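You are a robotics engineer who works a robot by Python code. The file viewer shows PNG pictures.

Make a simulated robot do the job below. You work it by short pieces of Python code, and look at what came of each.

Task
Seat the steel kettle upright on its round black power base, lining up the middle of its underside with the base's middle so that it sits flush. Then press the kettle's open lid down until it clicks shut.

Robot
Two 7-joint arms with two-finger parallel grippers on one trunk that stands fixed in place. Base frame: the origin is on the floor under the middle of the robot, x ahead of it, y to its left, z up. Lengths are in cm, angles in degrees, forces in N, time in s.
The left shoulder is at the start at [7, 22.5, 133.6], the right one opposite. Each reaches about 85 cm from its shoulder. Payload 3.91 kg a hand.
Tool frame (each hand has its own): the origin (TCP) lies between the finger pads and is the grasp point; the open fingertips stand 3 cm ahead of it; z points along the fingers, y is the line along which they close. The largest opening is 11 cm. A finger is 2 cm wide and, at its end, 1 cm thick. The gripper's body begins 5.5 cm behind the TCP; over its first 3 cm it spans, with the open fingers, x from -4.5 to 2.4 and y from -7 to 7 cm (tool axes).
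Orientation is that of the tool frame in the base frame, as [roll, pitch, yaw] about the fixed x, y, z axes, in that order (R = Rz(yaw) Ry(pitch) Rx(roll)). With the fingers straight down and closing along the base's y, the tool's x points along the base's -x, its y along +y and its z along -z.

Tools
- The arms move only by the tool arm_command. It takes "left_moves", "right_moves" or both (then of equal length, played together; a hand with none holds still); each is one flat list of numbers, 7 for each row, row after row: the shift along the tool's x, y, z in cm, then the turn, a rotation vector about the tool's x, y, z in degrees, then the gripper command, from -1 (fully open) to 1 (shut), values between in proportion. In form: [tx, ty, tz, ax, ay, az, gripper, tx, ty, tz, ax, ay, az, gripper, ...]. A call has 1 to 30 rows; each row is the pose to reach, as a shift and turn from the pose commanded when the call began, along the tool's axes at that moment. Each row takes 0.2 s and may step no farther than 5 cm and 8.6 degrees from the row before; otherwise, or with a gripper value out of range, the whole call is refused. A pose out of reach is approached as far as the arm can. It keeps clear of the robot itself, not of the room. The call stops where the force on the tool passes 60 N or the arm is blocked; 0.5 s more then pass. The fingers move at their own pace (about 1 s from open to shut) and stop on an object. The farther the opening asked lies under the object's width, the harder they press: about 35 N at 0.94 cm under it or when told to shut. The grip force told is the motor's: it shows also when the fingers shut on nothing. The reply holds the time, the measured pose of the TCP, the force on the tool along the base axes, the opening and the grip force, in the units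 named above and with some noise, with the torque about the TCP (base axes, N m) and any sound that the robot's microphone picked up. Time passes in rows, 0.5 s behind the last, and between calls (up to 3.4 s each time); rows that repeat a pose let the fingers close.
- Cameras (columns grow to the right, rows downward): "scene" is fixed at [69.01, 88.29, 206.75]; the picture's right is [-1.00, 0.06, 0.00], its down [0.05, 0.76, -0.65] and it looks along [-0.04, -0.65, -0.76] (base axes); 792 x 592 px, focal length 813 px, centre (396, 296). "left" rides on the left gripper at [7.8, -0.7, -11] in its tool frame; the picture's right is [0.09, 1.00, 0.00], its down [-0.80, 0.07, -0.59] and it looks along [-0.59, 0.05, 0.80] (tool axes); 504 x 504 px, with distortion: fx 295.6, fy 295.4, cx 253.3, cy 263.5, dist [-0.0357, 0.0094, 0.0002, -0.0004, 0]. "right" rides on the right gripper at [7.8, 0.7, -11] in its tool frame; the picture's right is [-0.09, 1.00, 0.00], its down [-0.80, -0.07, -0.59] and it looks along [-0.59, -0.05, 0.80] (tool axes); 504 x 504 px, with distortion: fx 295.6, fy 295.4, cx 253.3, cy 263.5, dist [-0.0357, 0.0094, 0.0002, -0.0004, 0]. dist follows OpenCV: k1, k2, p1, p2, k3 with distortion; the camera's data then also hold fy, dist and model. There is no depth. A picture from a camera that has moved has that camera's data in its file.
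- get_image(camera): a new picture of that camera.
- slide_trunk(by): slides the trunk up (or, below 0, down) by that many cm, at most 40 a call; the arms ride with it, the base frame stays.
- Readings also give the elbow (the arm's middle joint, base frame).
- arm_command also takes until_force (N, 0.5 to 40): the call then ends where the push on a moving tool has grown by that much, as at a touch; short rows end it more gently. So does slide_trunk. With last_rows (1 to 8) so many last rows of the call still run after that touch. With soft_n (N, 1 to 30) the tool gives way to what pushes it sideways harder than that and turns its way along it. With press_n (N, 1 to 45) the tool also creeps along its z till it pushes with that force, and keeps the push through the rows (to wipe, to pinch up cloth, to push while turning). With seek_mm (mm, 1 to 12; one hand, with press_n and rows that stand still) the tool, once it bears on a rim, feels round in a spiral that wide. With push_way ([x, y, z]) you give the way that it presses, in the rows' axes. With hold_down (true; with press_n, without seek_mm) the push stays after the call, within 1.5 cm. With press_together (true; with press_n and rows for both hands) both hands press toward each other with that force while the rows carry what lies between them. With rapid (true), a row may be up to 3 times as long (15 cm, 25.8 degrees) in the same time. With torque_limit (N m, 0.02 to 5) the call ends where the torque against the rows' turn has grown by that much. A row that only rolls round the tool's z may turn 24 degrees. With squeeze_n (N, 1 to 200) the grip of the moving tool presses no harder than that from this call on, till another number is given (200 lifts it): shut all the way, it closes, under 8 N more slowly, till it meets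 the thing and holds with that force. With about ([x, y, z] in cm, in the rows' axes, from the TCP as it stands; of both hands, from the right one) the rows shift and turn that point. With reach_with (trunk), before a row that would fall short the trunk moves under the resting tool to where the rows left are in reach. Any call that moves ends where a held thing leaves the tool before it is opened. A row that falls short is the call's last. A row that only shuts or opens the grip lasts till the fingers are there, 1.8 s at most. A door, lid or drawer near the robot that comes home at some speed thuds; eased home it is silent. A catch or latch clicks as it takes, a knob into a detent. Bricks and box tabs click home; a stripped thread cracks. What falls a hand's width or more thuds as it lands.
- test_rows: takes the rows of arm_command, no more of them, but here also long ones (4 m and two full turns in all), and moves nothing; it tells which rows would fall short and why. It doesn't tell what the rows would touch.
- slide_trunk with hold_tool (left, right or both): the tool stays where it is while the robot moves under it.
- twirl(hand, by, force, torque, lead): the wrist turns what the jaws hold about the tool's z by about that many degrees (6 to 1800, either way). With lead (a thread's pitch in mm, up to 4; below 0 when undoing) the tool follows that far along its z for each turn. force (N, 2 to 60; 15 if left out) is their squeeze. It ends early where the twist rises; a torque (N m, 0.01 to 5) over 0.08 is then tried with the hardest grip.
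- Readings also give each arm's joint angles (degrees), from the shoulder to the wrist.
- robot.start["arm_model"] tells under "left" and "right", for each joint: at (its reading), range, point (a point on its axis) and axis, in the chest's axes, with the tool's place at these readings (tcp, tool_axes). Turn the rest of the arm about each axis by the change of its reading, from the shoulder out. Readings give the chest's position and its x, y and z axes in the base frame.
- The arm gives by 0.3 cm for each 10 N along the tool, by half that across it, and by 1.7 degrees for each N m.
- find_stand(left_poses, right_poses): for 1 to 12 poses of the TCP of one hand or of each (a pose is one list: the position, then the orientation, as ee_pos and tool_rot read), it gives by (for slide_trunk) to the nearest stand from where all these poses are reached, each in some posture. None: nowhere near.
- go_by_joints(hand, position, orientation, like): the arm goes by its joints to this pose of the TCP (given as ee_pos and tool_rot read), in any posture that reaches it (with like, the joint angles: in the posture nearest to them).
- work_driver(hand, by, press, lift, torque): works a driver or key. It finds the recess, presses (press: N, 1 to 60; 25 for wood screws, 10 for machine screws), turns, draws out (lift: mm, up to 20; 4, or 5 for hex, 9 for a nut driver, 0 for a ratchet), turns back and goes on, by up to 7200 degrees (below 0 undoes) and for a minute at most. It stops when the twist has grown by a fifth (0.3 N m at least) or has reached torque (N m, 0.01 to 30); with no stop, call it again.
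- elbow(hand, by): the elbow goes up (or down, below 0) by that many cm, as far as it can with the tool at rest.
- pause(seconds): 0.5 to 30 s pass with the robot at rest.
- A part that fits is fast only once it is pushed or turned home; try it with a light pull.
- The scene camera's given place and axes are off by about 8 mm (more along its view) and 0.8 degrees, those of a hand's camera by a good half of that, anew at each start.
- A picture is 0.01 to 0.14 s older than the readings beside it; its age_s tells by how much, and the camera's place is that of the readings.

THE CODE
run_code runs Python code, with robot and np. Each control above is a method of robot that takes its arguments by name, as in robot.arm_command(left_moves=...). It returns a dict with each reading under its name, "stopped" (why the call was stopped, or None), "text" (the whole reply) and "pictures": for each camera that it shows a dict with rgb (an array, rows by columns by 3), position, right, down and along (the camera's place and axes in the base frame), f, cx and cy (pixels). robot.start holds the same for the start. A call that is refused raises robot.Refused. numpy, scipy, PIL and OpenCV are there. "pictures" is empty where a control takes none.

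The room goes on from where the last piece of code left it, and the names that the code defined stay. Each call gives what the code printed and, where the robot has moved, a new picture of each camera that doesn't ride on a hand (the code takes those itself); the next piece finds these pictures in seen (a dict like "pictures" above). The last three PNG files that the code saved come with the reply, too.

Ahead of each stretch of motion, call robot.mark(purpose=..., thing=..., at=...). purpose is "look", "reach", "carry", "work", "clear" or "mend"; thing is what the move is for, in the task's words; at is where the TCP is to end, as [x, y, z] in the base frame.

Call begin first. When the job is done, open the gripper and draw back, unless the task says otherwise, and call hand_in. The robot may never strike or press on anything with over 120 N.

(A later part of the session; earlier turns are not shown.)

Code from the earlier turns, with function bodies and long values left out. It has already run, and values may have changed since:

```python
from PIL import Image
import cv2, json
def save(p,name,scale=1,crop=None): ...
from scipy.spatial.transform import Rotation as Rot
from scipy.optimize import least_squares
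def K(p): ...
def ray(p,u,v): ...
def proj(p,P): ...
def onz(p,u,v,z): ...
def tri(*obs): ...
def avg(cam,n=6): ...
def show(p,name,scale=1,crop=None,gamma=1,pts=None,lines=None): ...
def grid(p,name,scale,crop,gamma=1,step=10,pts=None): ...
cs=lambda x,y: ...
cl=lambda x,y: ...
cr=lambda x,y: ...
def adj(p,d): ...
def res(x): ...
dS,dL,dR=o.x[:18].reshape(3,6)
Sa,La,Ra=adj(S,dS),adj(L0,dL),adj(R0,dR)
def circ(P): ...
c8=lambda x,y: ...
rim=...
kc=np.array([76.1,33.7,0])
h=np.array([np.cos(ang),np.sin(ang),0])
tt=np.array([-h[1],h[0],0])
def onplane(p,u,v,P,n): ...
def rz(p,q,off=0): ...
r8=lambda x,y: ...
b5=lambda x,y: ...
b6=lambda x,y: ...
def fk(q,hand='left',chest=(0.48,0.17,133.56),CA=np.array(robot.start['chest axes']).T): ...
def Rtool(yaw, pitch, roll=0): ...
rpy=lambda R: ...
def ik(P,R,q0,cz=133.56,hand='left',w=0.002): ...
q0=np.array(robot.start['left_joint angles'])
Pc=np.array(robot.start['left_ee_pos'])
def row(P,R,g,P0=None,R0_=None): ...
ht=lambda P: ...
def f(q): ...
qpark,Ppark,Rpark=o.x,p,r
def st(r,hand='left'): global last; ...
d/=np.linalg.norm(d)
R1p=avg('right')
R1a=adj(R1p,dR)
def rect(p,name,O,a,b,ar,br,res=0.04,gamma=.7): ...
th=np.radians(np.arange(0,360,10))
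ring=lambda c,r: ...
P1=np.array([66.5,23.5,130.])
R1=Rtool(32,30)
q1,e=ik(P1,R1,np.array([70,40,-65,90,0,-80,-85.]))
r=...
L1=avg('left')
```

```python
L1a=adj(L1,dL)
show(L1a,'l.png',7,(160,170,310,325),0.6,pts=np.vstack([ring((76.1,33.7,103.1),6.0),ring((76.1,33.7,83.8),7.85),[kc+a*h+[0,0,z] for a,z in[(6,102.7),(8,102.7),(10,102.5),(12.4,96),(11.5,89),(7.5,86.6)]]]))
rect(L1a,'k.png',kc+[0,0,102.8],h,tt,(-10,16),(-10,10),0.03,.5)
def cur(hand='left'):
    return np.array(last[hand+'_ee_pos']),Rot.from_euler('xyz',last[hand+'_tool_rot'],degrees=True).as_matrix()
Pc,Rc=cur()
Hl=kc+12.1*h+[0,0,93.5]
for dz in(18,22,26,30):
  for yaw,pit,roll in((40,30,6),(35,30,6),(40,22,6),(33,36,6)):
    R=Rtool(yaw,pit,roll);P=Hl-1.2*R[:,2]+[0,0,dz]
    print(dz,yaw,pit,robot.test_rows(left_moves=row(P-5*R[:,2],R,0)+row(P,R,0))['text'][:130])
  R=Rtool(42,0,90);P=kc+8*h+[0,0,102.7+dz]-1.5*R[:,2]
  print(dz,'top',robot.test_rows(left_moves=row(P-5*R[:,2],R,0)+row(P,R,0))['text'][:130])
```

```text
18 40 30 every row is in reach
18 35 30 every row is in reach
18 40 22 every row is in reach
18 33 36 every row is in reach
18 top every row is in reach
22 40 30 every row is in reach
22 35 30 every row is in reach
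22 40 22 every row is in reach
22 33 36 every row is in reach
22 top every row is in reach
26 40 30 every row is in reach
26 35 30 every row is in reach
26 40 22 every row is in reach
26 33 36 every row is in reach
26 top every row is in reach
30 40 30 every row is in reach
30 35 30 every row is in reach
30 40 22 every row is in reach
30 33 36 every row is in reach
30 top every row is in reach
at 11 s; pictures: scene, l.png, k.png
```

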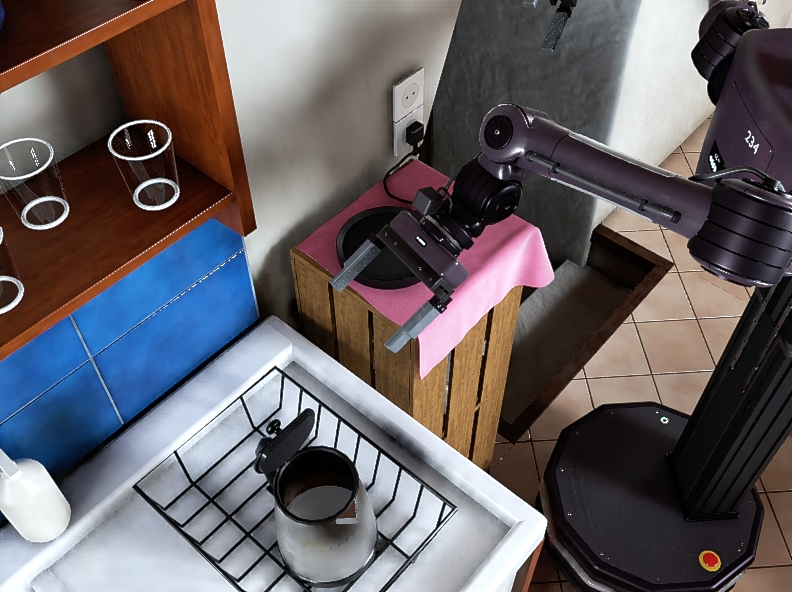

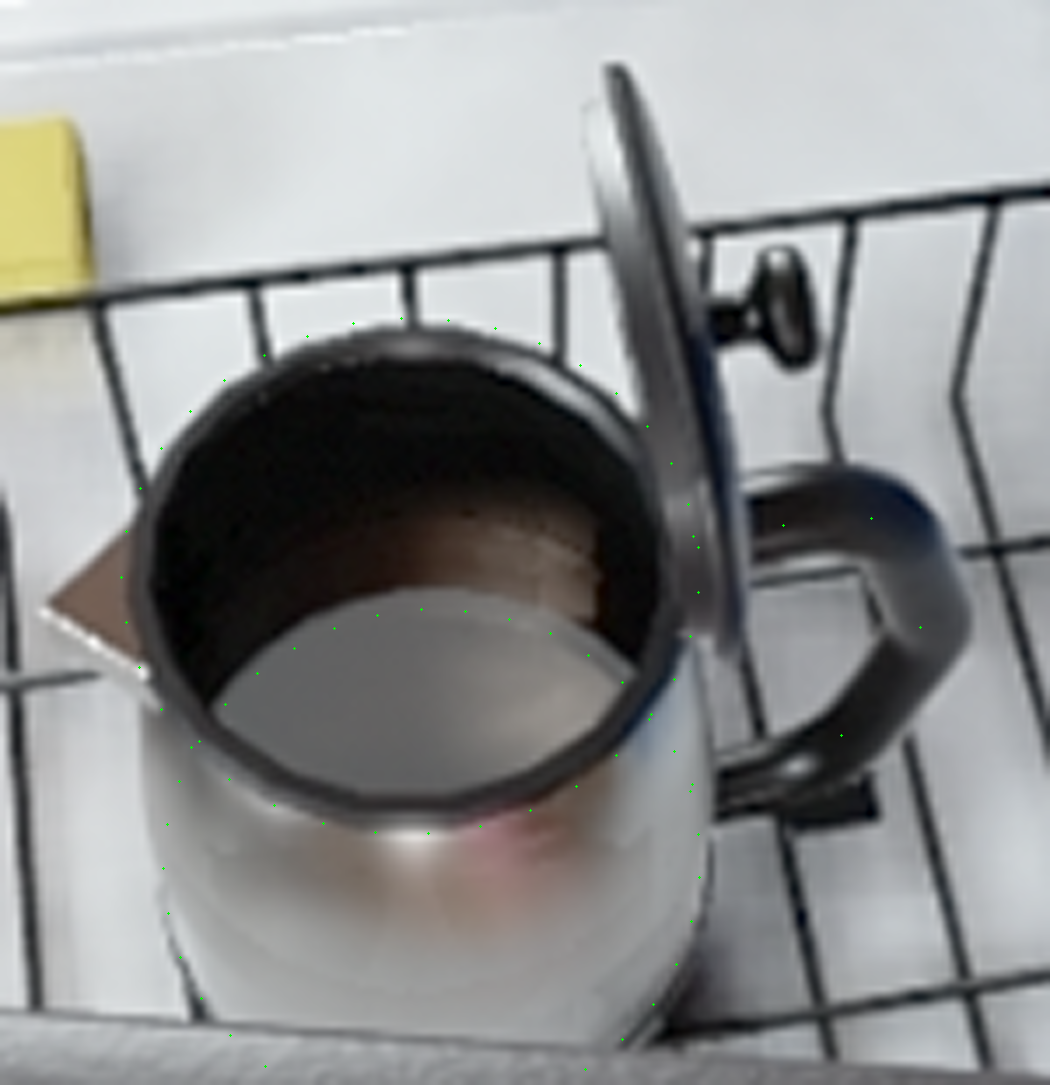

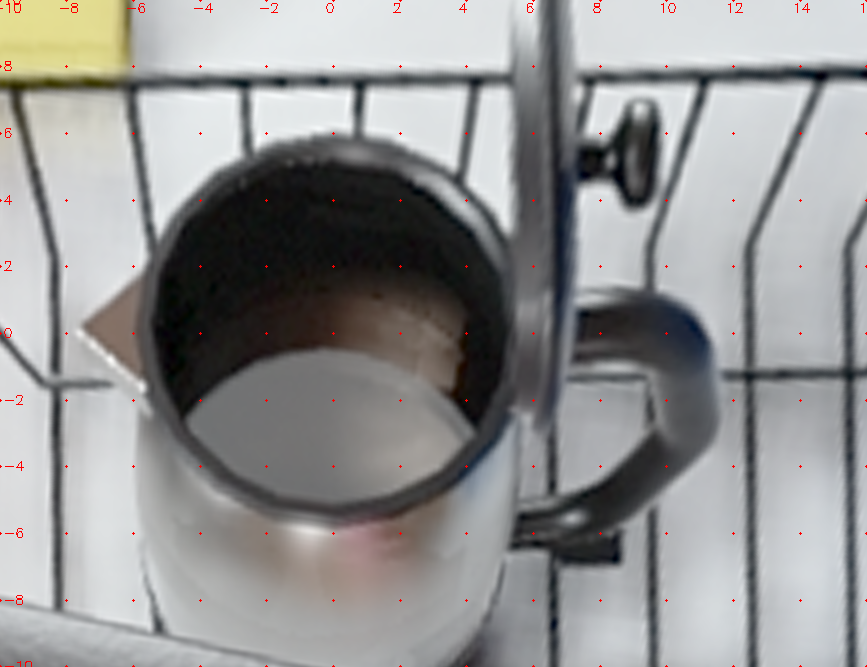

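```python
robot.mark(purpose='reach',thing='steel kettle',at=[66.4,23.5,107.1])
r=robot.slide_trunk(by=-23);st(r)
Pc,Rc=cur()
L2=avg('left');L2a=adj(L2,dL);R2=avg('right');R2a=adj(R2,dR)
show(L2a,'l.png',2,None,0.7,pts=np.vstack([ring((76.1,33.7,103.1),6.0),ring((76.1,33.7,83.8),7.85),[kc+a*h+[0,0,z] for a,z in[(6,102.7),(8,102.7),(10,102.5),(12.4,96),(11.5,89),(7.5,86.6)]]]))
rect(L2a,'k.png',kc,h,[0,0,1],(0,18),(82,116),0.035)
show(R2a,'r.png',2,None,0.7,pts=ring((63.3,-13.3,102.3),9.35))
Z=np.array([0,0,1.])
def Rgrasp(th,skew,sl=7):
    u=np.sin(np.radians(sl))*h+np.cos(np.radians(sl))*Z;c,s=np.cos(np.radians(th)),np.sin(np.radians(th))
    z=c*tt-s*u;x=s*tt+c*u
    return Rot.from_euler('z',-skew,degrees=True).as_matrix()@np.c_[x,np.cross(z,x),z]
for th_ in(25,30,35):
  for sk in(0,3,6):
    R=Rgrasp(th_,sk);P=Hl-1.0*R[:,2]
    print(th_,sk,robot.test_rows(left_moves=row(P-5*R[:,2],R,0)+row(P,R,0))['text'][:130])
```

```text
t: 14.3
left_ee_pos: [66.4, 23.44, 107.06]
left_tool_rot: [-179.9, -60.3, 31.7]
left_force: [-0.1, 0.2, 0.3]
left_moment: [-0.02, 0.0, -0.01]
left_opening: 11.01
left_finger_force: 0.1
left_joint angles: [127.4, 25.5, -120.6, 89.3, -78.1, -26.8, 0.2]
left_elbow: [29.63, 33.97, 126.72]
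right_ee_pos: [35.37, -34.78, 110.58]
right_tool_rot: [117.6, -12.5, 145.2]
right_force: [0.0, 0.8, -0.6]
right_moment: [0.02, 0.01, 0.04]
right_opening: 10.99
right_finger_force: 0.1
right_joint angles: [109.7, 113.6, -74.3, 120.2, -68.6, 55.7, 168.8]
right_elbow: [-2.92, -50.81, 107.65]
trunk travel left (down, up): [-60.1, 33.9]
chest position: [0.36, -0.24, 110.6]
chest axes: [[1.0, 0.0, -0.0029], [0.0, 1.0, 0.0013], [0.0029, -0.0013, 1.0]]
25 0 left hand would fall short: row 2 (row 2: the arm is stretched; short by 0.9 cm and 0.0 degrees; the last pose is in reach with th
25 3 every row is in reach
25 6 every row is in reach
30 0 left hand would fall short: row 2 (row 2: the arm is stretched; short by 1.9 cm and 0.0 degrees; no clear posture reaches the last
30 3 left hand would fall short: row 2 (row 2: the arm is stretched; short by 0.5 cm and 0.0 degrees; the last pose is in reach with th
30 6 every row is in reach
35 0 left hand would fall short: row 2 (row 2: the arm is stretched; short by 3.3 cm and 0.0 degrees; no clear posture reaches the last
35 3 left hand would fall short: row 2 (row 2: the arm is stretched; short by 1.6 cm and 0.0 degrees; no clear posture reaches the last
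35 6 every row is in reach
at 14 s; pictures: scene, l.png, k.png, r.png
```

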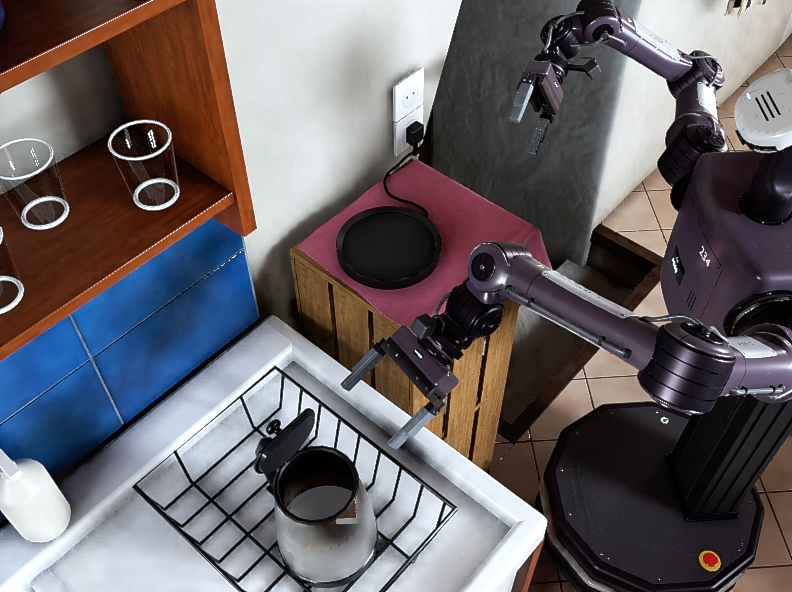

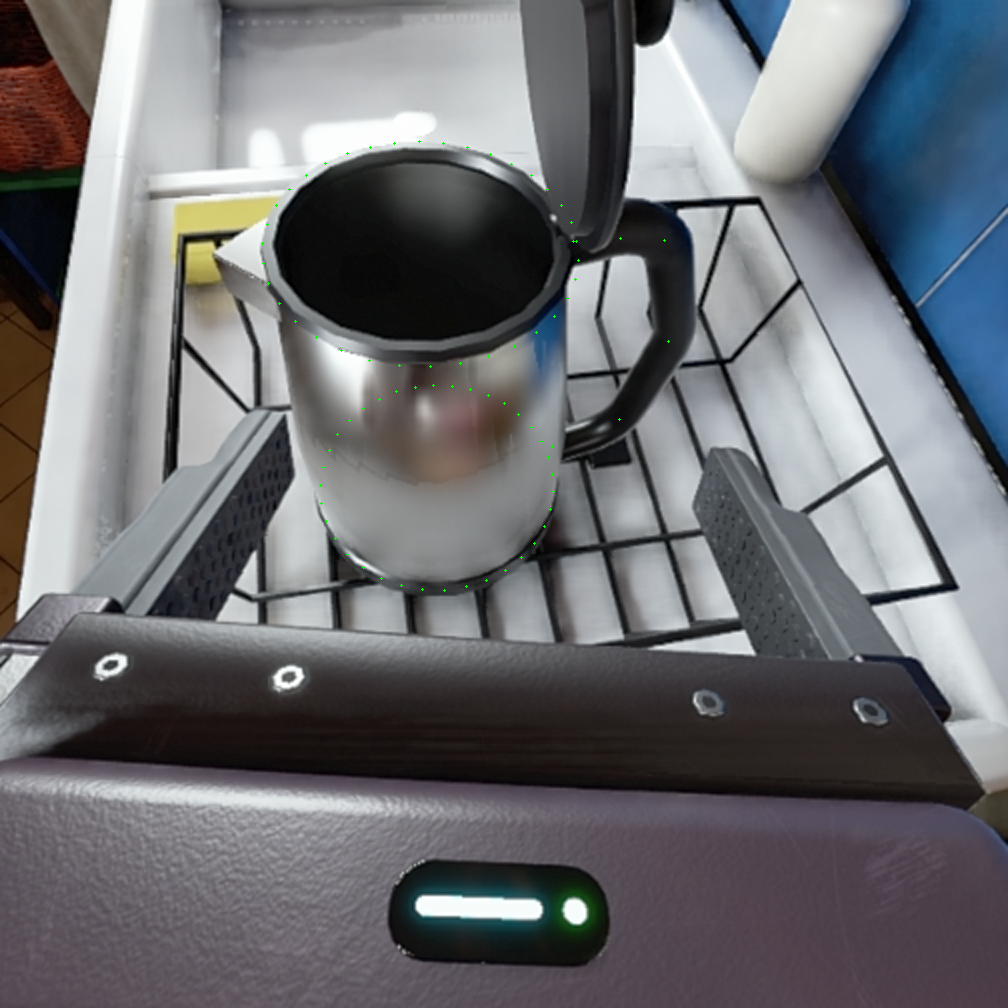

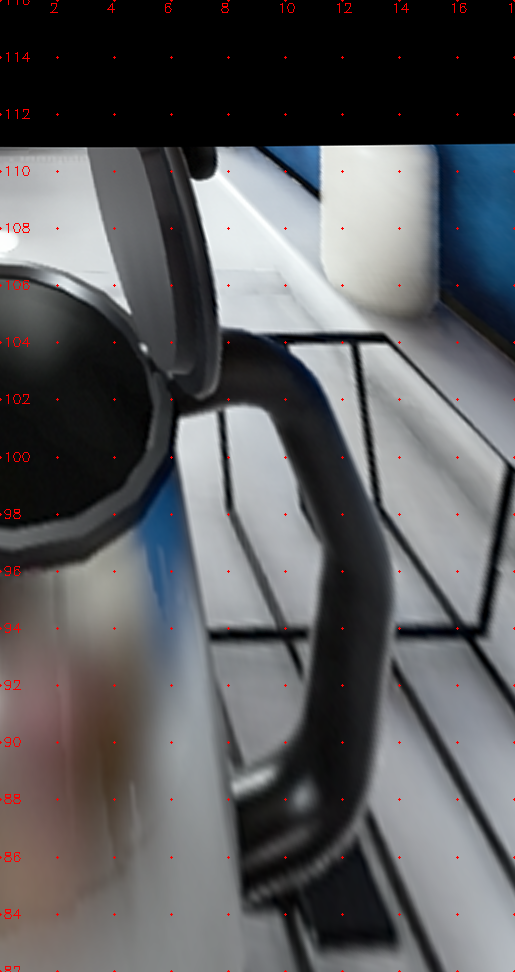

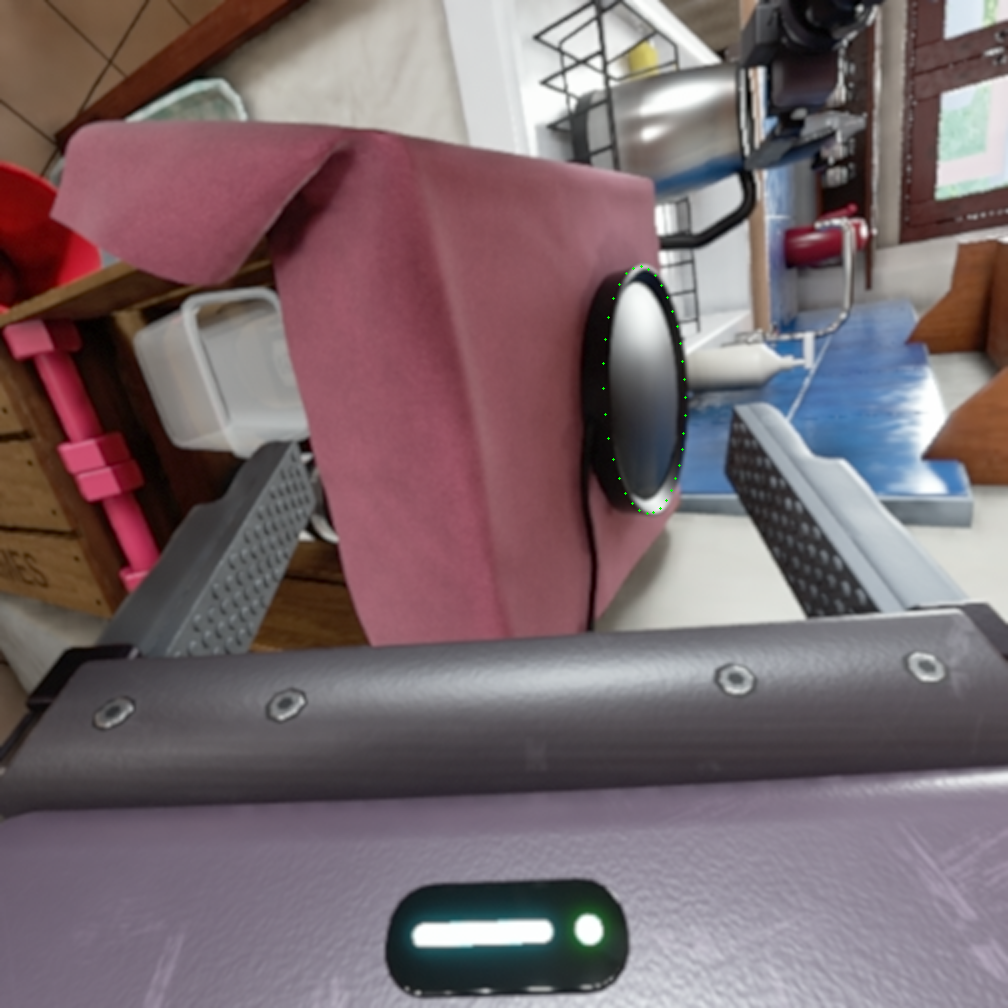

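```python
from scipy.spatial.transform import Slerp
from math import comb
CMD={'left':(P1+[0,0,-23],R1),'right':(Ppark+[0,0,-23],Rpark)}
def bez(C,s):
    n=len(C)-1;return sum(comb(n,i)*s**i*(1-s)**(n-i)*np.array(C[i],float) for i in range(n+1))
ease=lambda u:u*u*(3-2*u)
def curve(C,Ra_,Rb_,n,g,e=ease):
    sl=Slerp([0,1],Rot.from_matrix([Ra_,Rb_]))
    return [(bez(C,e(i/n)),sl(e(i/n)).as_matrix(),g) for i in range(1,n+1)]
def rows(path,hand='left'): return sum([row(P,R,g,*CMD[hand]) for P,R,g in path],[])
def go(path,hand='left',**k):
    r=robot.arm_command(**{hand+'_moves':rows(path,hand)},**k);st(r)
    CMD[hand]=(np.array(path[-1][0]),path[-1][1]) if not r['stopped'] else cur(hand)
    return r
HT=lambda a,b,z:kc+a*h+b*tt+[0,0,z]
Hl=HT(12.1,0,93.3);Rg=Rgrasp(28,6);Pg=Hl-1.0*Rg[:,2];Ppre=Pg-5.0*Rg[:,2]
path=curve([CMD['left'][0],HT(11,-12,101.5),Ppre],R1,Rg,12,0.16)
print(robot.test_rows(left_moves=rows(path+[(Pg,Rg,0.16)]))['text'])
robot.mark(purpose='reach',thing='steel kettle',at=[float(v) for v in Pg])
r=go(path)
L3=avg('left');L3a=adj(L3,dL)
fing=lambda P,R,w:[P+R@[x,y,3] for x in(-1,1) for y in(-w/2-1,-w/2,w/2,w/2+1)]
show(L3a,'l.png',2,None,0.7,pts=np.vstack([fing(Pg,Rg,4.6),fing(*cur(),r['left_opening']),[HT(a,0,z) for a,z in[(10,102.5),(12.4,96),(12.1,93.3),(11.5,89),(7.5,86.6)]]]))
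print(Ppre,rpy(Rg))
```

```text
every row is in reach
t: 17.5
left_ee_pos: [80.76, 21.56, 96.14]
left_tool_rot: [-165.4, -61.2, 25.6]
left_force: [0.8, 0.6, -0.4]
left_moment: [0.02, -0.02, 0.01]
left_opening: 4.56
left_finger_force: 0.0
left_joint angles: [95.1, -6.3, -120.3, 18.1, -61.6, -27.3, -30.2]
left_elbow: [36.63, 17.48, 112.44]
right_ee_pos: [35.5, -34.74, 110.52]
right_tool_rot: [117.6, -12.5, 145.2]
right_force: [-0.1, 0.1, 0.0]
right_moment: [0.02, -0.03, 0.03]
right_opening: 10.99
right_finger_force: 0.1
right_joint angles: [109.8, 113.6, -74.3, 120.4, -68.4, 55.6, 169.1]
right_elbow: [-2.92, -50.81, 107.65]
left joints allow a turn about the tool's z of: [150.0, -360.0]
trunk travel left (down, up): [-60.1, 33.9]
chest position: [0.45, -0.26, 110.67]
chest axes: [[1.0, 0.0, -0.0038], [0.0, 1.0, 0.0019], [0.0038, -0.0019, 1.0]]
[80.65 21.5  96.1 ] [-165.34  -61.21   25.59]
at 18 s; pictures: scene, l.png
```

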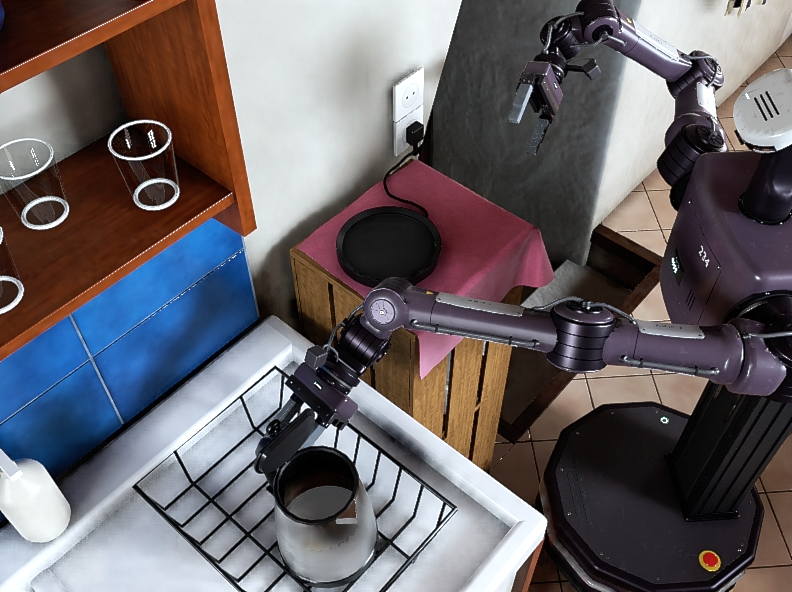

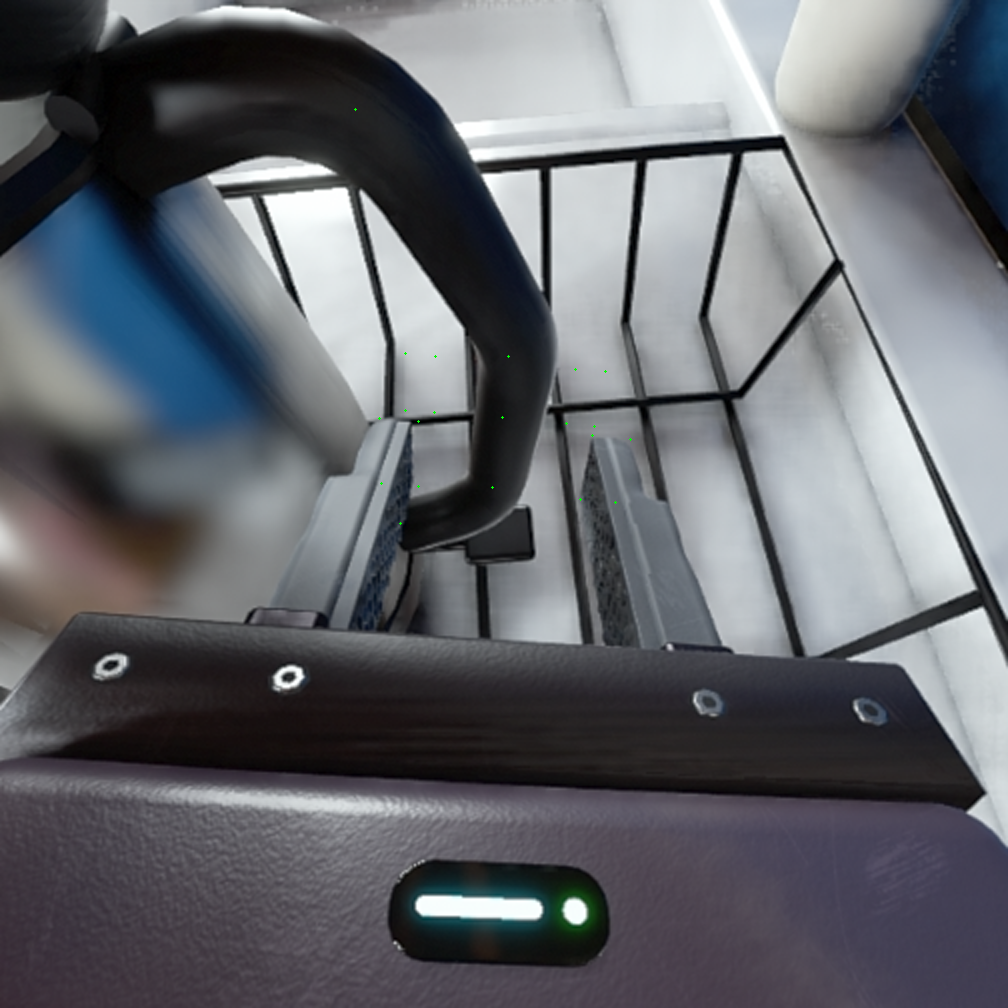

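```python
Pg=Hl-0.85*Rg[:,2]
path=curve([Ppre,Pg],Rg,Rg,6,0.16)+[(Pg,Rg,1.0)]
t_=robot.test_rows(left_moves=rows(path))['text'];print(t_)
if 'every' in t_:
    r=go(path)
    L4=avg('left');L4a=adj(L4,dL);show(L4a,'l.png',2,None,0.7)
    S4=adj(avg('scene',3),dS);show(S4,'s.png',4,(220,340,470,592),0.7,pts=np.vstack([ring((76.2,33.8,103.1),6.0),ring((76.1,33.7,83.8),7.85)]))
```

```text
every row is in reach
t: 20.2
left_ee_pos: [84.21, 24.51, 93.66]
left_tool_rot: [-164.3, -61.0, 24.6]
left_force: [0.4, -1.2, 0.2]
left_moment: [0.09, 0.06, -0.07]
left_opening: 2.2
left_finger_force: 34.5
left_joint angles: [85.5, -4.7, -78.9, 5.2, -26.1, -50.6, -82.3]
left_elbow: [36.69, 18.26, 108.62]
right_ee_pos: [35.5, -34.75, 110.52]
right_tool_rot: [117.6, -12.5, 145.2]
right_force: [-0.3, -0.1, -0.4]
right_moment: [-0.05, -0.02, -0.01]
right_opening: 10.99
right_finger_force: 0.1
right_joint angles: [109.8, 113.5, -74.1, 120.3, -68.6, 55.7, 169.2]
right_elbow: [-3.05, -50.55, 107.8]
left joints allow a turn about the tool's z of: [90.0, -260.0]
trunk travel left (down, up): [-60.1, 33.9]
chest position: [0.47, -0.29, 110.4]
chest axes: [[1.0, -0.0002, -0.0041], [0.0002, 1.0, 0.002], [0.0041, -0.002, 1.0]]
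at 20 s; pictures: scene, l.png, s.png
```

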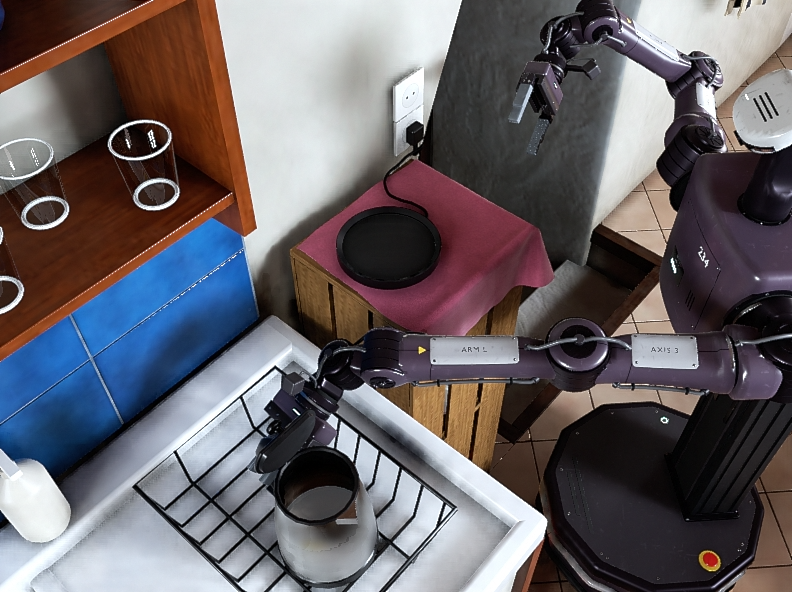

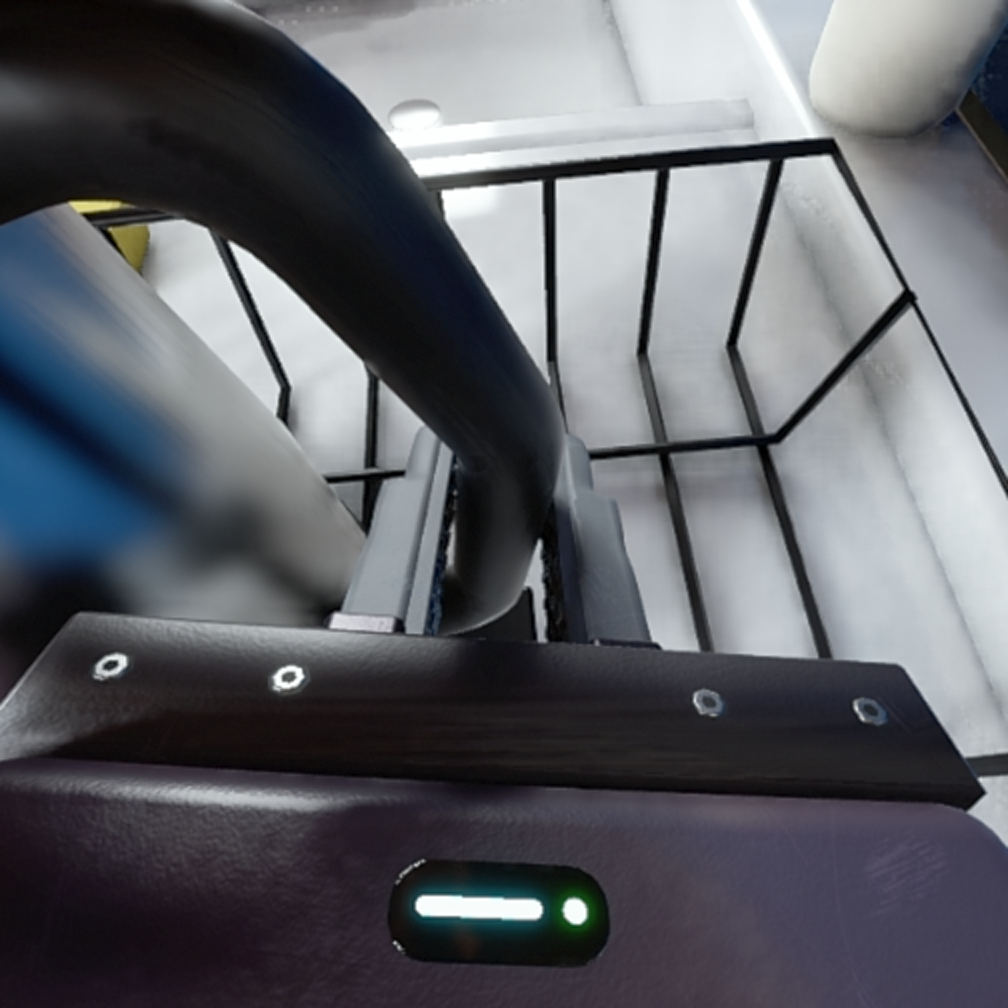

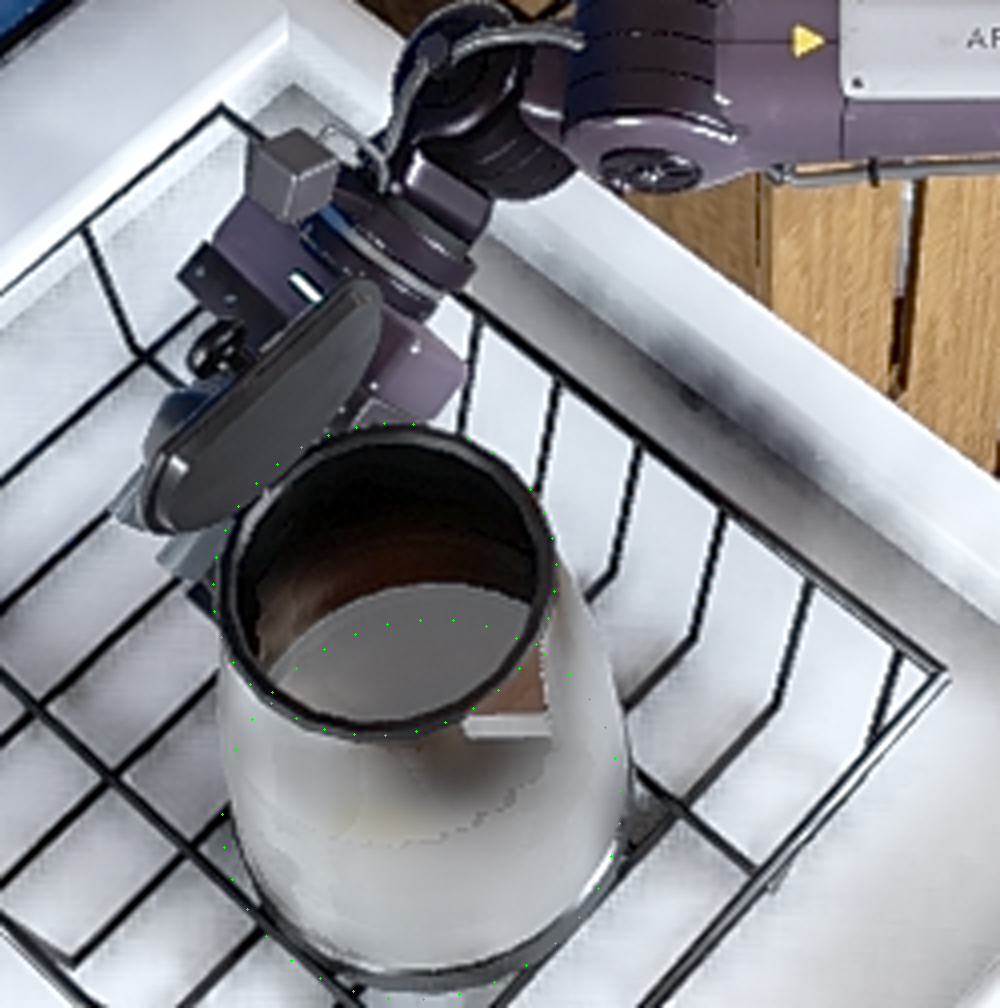

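```python
Pg_m,Rg_m=cur()
robot.mark(purpose='carry',thing='steel kettle',at=[float(v) for v in Pg+[0,0,5]])
r=robot.slide_trunk(by=5);st(r)
CMD={k:(v[0]+[0,0,5],v[1]) for k,v in CMD.items()}
KP=np.vstack([ring((76.2,33.8,103.1),6.0),ring((76.1,33.7,83.8),7.85),[HT(a,0,z) for a,z in[(10,102.5),(12.4,96),(11.5,89),(7.5,86.6),(-7.7,103.2),(7.6,110)]]])
def held(P=KP):
    p,R=cur();return (P-Pg_m)@Rg_m@R.T+p
L5=adj(avg('left',3),dL);show(L5,'l.png',2,None,0.7)
S5=adj(avg('scene',3),dS);show(S5,'s.png',4,(220,320,470,592),0.7,pts=held())
R5=adj(avg('right',3),dR);show(R5,'r.png',5,(260,0,460,160),0.7,pts=held())
```

```text
t: 21.4
left_ee_pos: [84.52, 24.58, 98.49]
left_tool_rot: [-166.2, -61.1, 26.4]
left_force: [-0.4, -0.3, -11.3]
left_moment: [-0.94, -0.83, -0.01]
left_opening: 2.73
left_finger_force: 35.2
left_joint angles: [85.0, -4.3, -76.3, 6.0, -23.0, -51.6, -85.1]
left_elbow: [36.98, 18.34, 113.34]
right_ee_pos: [35.66, -34.64, 115.49]
right_tool_rot: [117.8, -12.7, 145.2]
right_force: [-0.5, 0.1, -0.1]
right_moment: [0.0, -0.02, -0.01]
right_opening: 10.99
right_finger_force: 0.1
right_joint angles: [109.2, 113.8, -73.5, 120.4, -68.4, 56.1, 169.1]
right_elbow: [-2.95, -50.62, 112.59]
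trunk travel left (down, up): [-65.1, 28.9]
chest position: [0.65, -0.14, 115.44]
chest axes: [[1.0, -0.0001, -0.0061], [0.0001, 1.0, 0.0009], [0.0061, -0.0009, 1.0]]
at 21 s; pictures: scene, l.png, s.png, r.png
```

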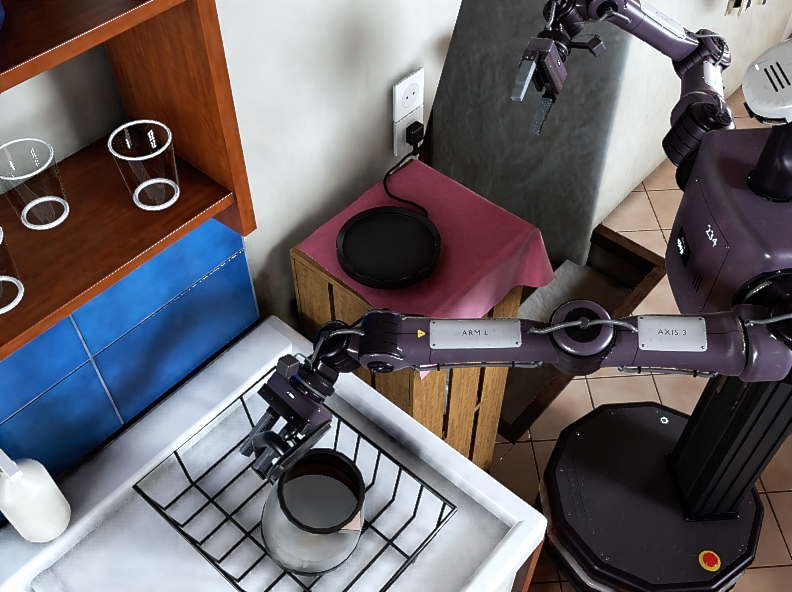

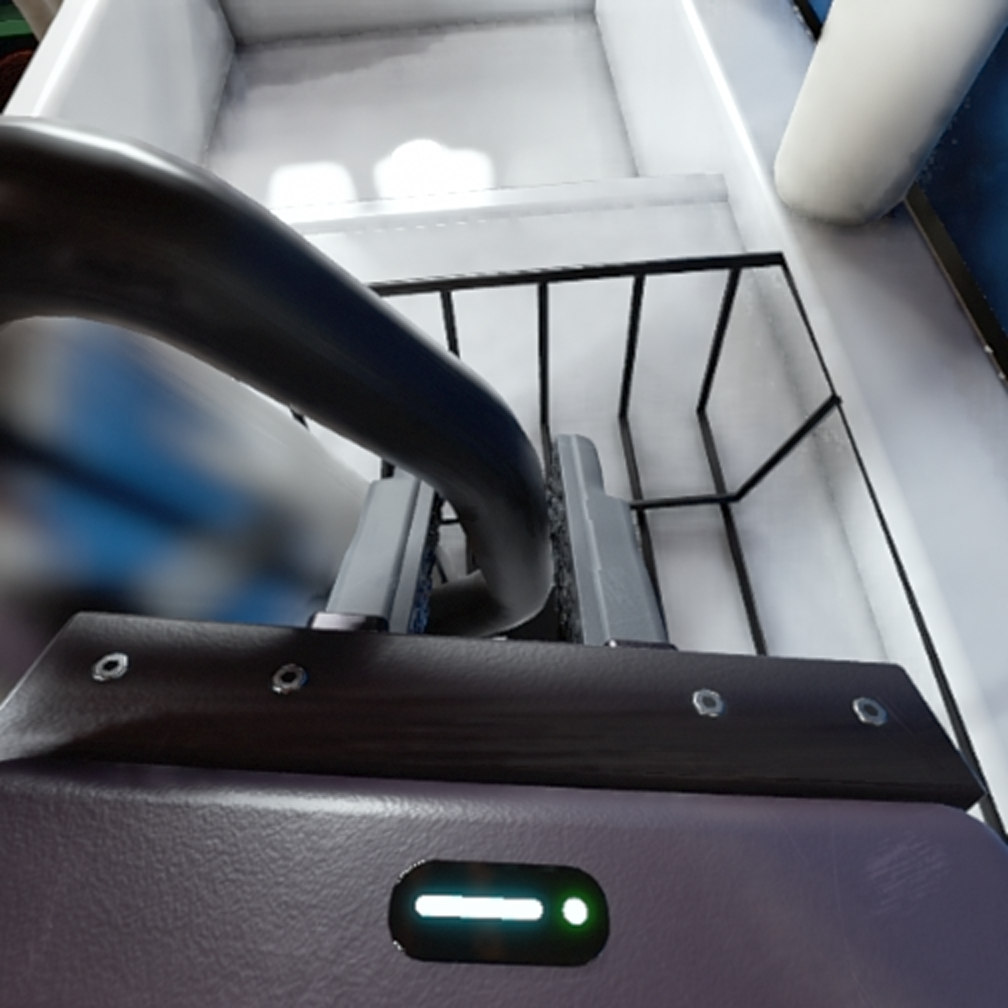

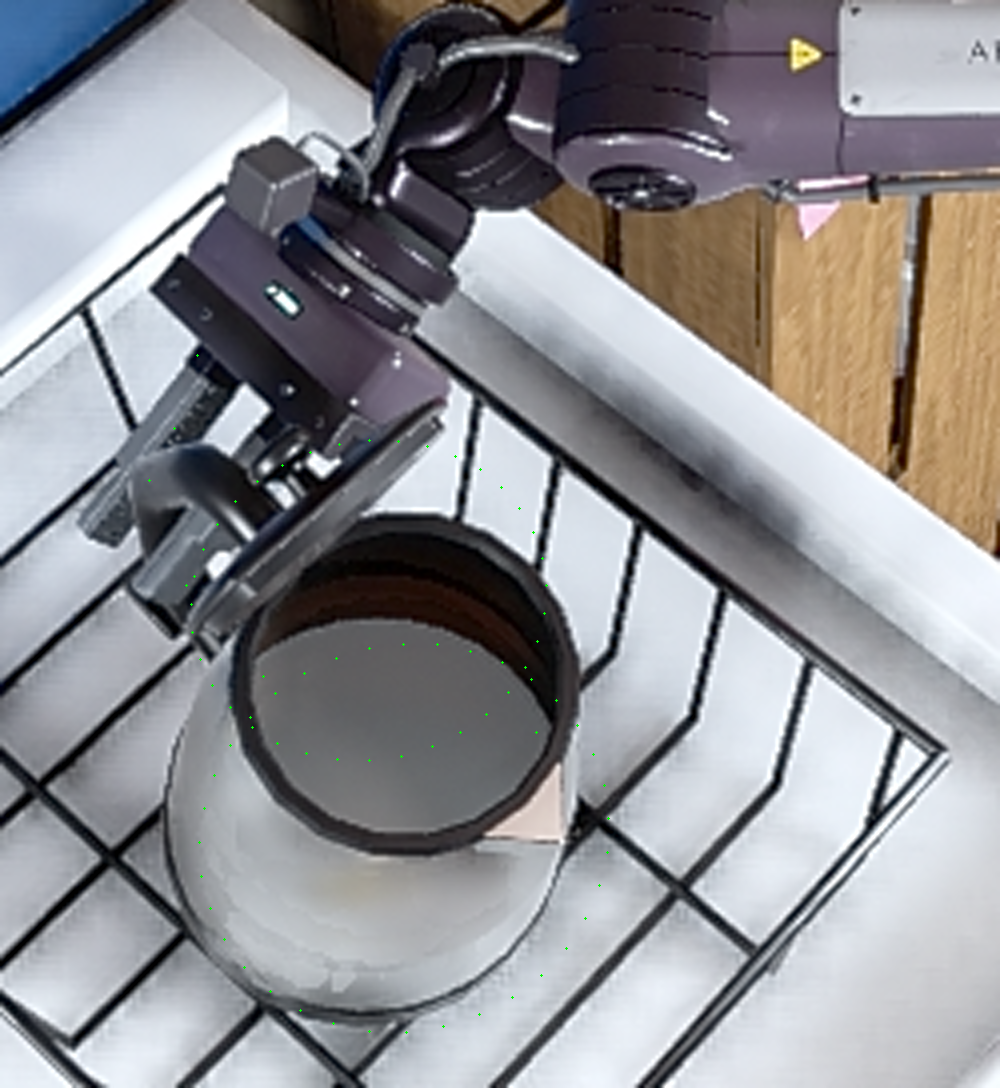

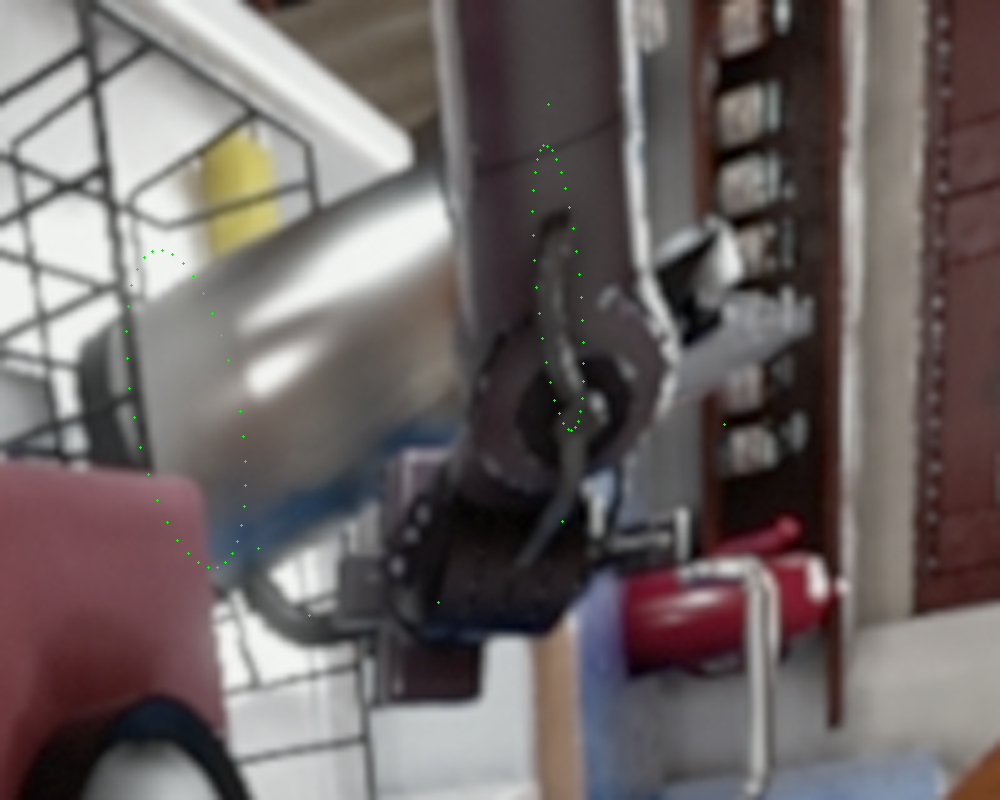

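```python
# kettle frame: origin bottom centre, x to the handle, z up
K0p=np.array([76.15,33.72,83.8]);K0R=np.c_[h,tt,Z]
def ring_res(p,q,c,R,z,rad):
    P=onplane(p,*q,c+z*R[:,2],R[:,2]);return np.linalg.norm(P-c-z*R[:,2])-rad
def c4(x,y,o=(220,320),s=4): return (o[0]+(x+.5)/s-.5,o[1]+(y+.5)/s-.5)
rim5=[c4(*q) for q in[(410,512),(485,533),(548,590),(578,670),(570,755),(480,838),(405,853),(320,828),(258,770),(231,690),(245,620)]]
print([round(ring_res(Sa,q,K0p,K0R,19.1,6.02),2) for q in rim])
sp=K0R.T@(np.array([70.75,39.38,103.25])-K0p);print(sp)
Pn,Rn=cur();gl=K0R.T@(Hl-K0p)
def f(x):
    c=x[:3];R=Rot.from_rotvec(np.radians(x[3:])).as_matrix()@K0R
    r=[ring_res(S5,q,c,R,19.1,6.02)/.08 for q in rim5]
    r+=list((proj(S5,c+R@sp)[0]-c4(560,841))/.6)
    r+=[ring_res(S5,c4(*q),c,R,1.5,7.9)/.15 for q in[(164,820),(190,925),(260,997),(360,1023),(460,995),(535,925)]]
    r+=list((c+R@gl-(Pn+.85*Rn[:,2]))/[.3,.3,.5])
    return r
o=least_squares(f,np.r_[K0p,0,0,0]);c=o.x[:3];Rk=Rot.from_rotvec(np.radians(o.x[3:])).as_matrix()@K0R
print(o.x,K0R.T@o.x[3:],o.fun,'lowest',(ring((0,0,0),7.7)@Rk.T+c)[:,2].min())
```

```text
[np.float64(-0.02), np.float64(-0.01), np.float64(0.03), np.float64(-0.07), np.float64(-0.11), np.float64(-0.19), np.float64(-0.14), np.float64(0.02), np.float64(0.09), np.float64(0.09), np.float64(0.04), np.float64(0.02), np.float64(0.06), np.float64(0.14)]
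[-7.82  0.12 19.45]
[78.37 31.82 85.24 -9.94 -9.21 -1.42] [ -0.4  -13.55  -1.42] [-0.05 -0.78 -1.22 -0.5   2.38  0.05 -0.3  -1.07 -0.46  0.4  -0.62  1.62
  1.08 -0.9  -0.31  0.21 -0.07 -0.55 -0.03 -0.72 -0.72 -1.57] lowest 83.43330835448755
at 21 s; pictures: none, as the robot has not moved
```

```python
Rz=lambda a:Rot.from_euler('z',a,degrees=True).as_matrix()
# tool pose in the kettle's frame (commanded pose, so the arm's give is included), with 2.5 deg more sag expected
Re=Rot.from_rotvec(np.radians(-2.5)*tt).as_matrix();gp=c+Rk@gl
ce,Rke=gp+Re@(c-gp),Re@Rk
Tp,TR=Rke.T@(CMD['left'][0]-ce),Rke.T@CMD['left'][1]
def tool_for(cb,yaw): 
    R=Rz(yaw);return np.array(cb)+R@Tp,R@TR
Pa,Ra2=tool_for((72.5,27.5,102),-66)
P0_,R0_=CMD['left']
path=curve([P0_,P0_+[-1.5,-1,11],Pa],R0_,Ra2,16,1.0)
print(Pa,ht(Pa),rpy(Ra2))
for P,R,g in path[1::2]:
    Rq=R@TR.T;cq=P-Rq@Tp
    print(ht(cq),'cam',ht(P+R@[7.8,0,-12]),'wrist',ht(P+R@[0,0,-19]),'body',ht(P+R@[-4.5,6,-6]))
t_=robot.test_rows(left_moves=rows(path))['text'];print(t_)
for yaw in(-100,-115,-130):
    Pb,Rb=tool_for((63.3,-13.3,107),yaw)
    p2=curve([Pa,(Pa+Pb)/2+[0,0,3],Pb],Ra2,Rb,8,1.0)+[(Pb-[0,0,6],Rb,1.0)]
    print(yaw,robot.test_rows(left_moves=rows(path+p2))['text'])
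```

```text
[ 76.63  16.07 112.93] [ 12.95 -11.98 112.93] [-138.95  -53.47  -15.85]
[ 3.29  0.29 85.87] cam [ 12.88  -8.01 112.03] wrist [ 11.24 -17.73 108.45] body [16.92 -8.96 97.67]
[ 2.88  0.14 88.48] cam [ 12.96  -8.7  114.27] wrist [ 10.84 -18.32 110.69] body [16.51 -9.7  99.79]
[ 2.4  -0.39 91.84] cam [ 13.13 -10.02 117.09] wrist [ 10.34 -19.47 113.53] body [ 15.97 -11.05 102.46]
[ 2.02 -1.46 95.25] cam [ 13.4  -12.02 119.83] wrist [  9.87 -21.25 116.34] body [ 15.44 -13.05 105.07]
[ 1.82 -3.03 98.15] cam [ 13.75 -14.54 122.04] wrist [  9.5  -23.5  118.64] body [ 14.98 -15.52 107.18]
[  1.79  -4.81 100.29] cam [ 14.13 -17.18 123.52] wrist [  9.26 -25.86 120.25] body [ 14.66 -18.06 108.62]
[  1.86  -6.3  101.56] cam [ 14.44 -19.28 124.33] wrist [  9.15 -27.75 121.16] body [ 14.47 -20.08 109.41]
[  1.9   -6.91 102.  ] cam [ 14.57 -20.13 124.59] wrist [  9.12 -28.52 121.46] body [ 14.4  -20.89 109.66]
every row is in reach
-100 left hand would fall short: row 23, 24, 25 (row 23: the arm would meet the robot's body; short by 3.8 cm and 3.0 degrees; no clear posture reaches the last pose from here; it does with the tool turned by [-4.0, -13.0, -6.0] degrees about the base axes; with reach_with the robot looks for a place from which the rows are in reach)
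-115 every row is in reach
-130 every row is in reach
at 21 s; pictures: scene
```

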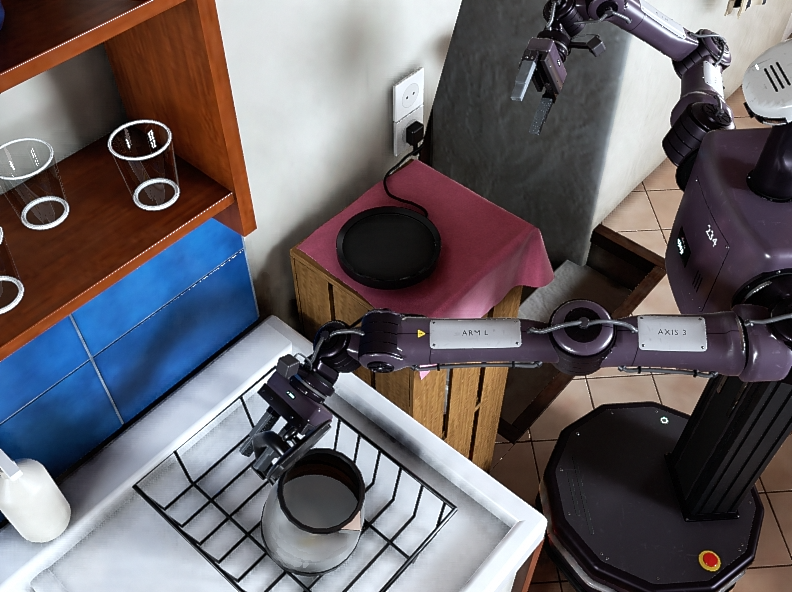

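```python
Pa,Ra2=tool_for((74,31,97),-58)
path=curve([P0_,P0_+[-1.2,-.6,7],Pa],R0_,Ra2,14,1.0)
t_=robot.test_rows(left_moves=rows(path))['text'];print(t_)
assert 'every' in t_
robot.mark(purpose='carry',thing='steel kettle',at=[float(v) for v in Pa])
r=go(path)
KM=np.vstack([ring((0,0,19.1),6.02),ring((0,0,0),7.85),sp])
kp=lambda c,R:KM@R.T+c
L6=adj(avg('left',3),dL);show(L6,'l.png',2,None,0.7)
S6=adj(avg('scene',3),dS);show(S6,'s.png',4,(220,280,470,552),0.7,pts=kp((74,31,97),Rz(-58)))
R6=adj(avg('right',3),dR);show(R6,'r.png',5,(280,0,480,160),0.7,pts=kp((74,31,97),Rz(-58)))
```

```text
every row is in reach
t: 25.1
left_ee_pos: [79.83, 20.37, 107.94]
left_tool_rot: [-139.0, -53.3, -7.7]
left_force: [-0.4, -0.2, -11.8]
left_moment: [-1.13, -0.64, -0.01]
left_opening: 2.89
left_finger_force: 34.8
left_joint angles: [89.2, 10.5, -71.8, 42.4, -52.9, -69.2, -80.9]
left_elbow: [36.87, 25.79, 116.46]
right_ee_pos: [35.66, -34.67, 115.51]
right_tool_rot: [117.8, -12.6, 145.2]
right_force: [0.2, 0.2, 0.4]
right_moment: [-0.02, 0.05, -0.01]
right_opening: 10.99
right_finger_force: 0.0
right_joint angles: [111.1, 114.2, -76.2, 120.7, -68.9, 55.2, 168.0]
right_elbow: [-2.98, -50.48, 112.88]
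left joints allow a turn about the tool's z of: [140.0, -360.0]
trunk travel left (down, up): [-65.8, 28.2]
chest position: [0.59, -0.15, 116.29]
chest axes: [[1.0, 0.0, -0.0056], [0.0, 1.0, 0.0009], [0.0056, -0.0009, 1.0]]
at 25 s; pictures: scene, l.png, s.png, r.png
```

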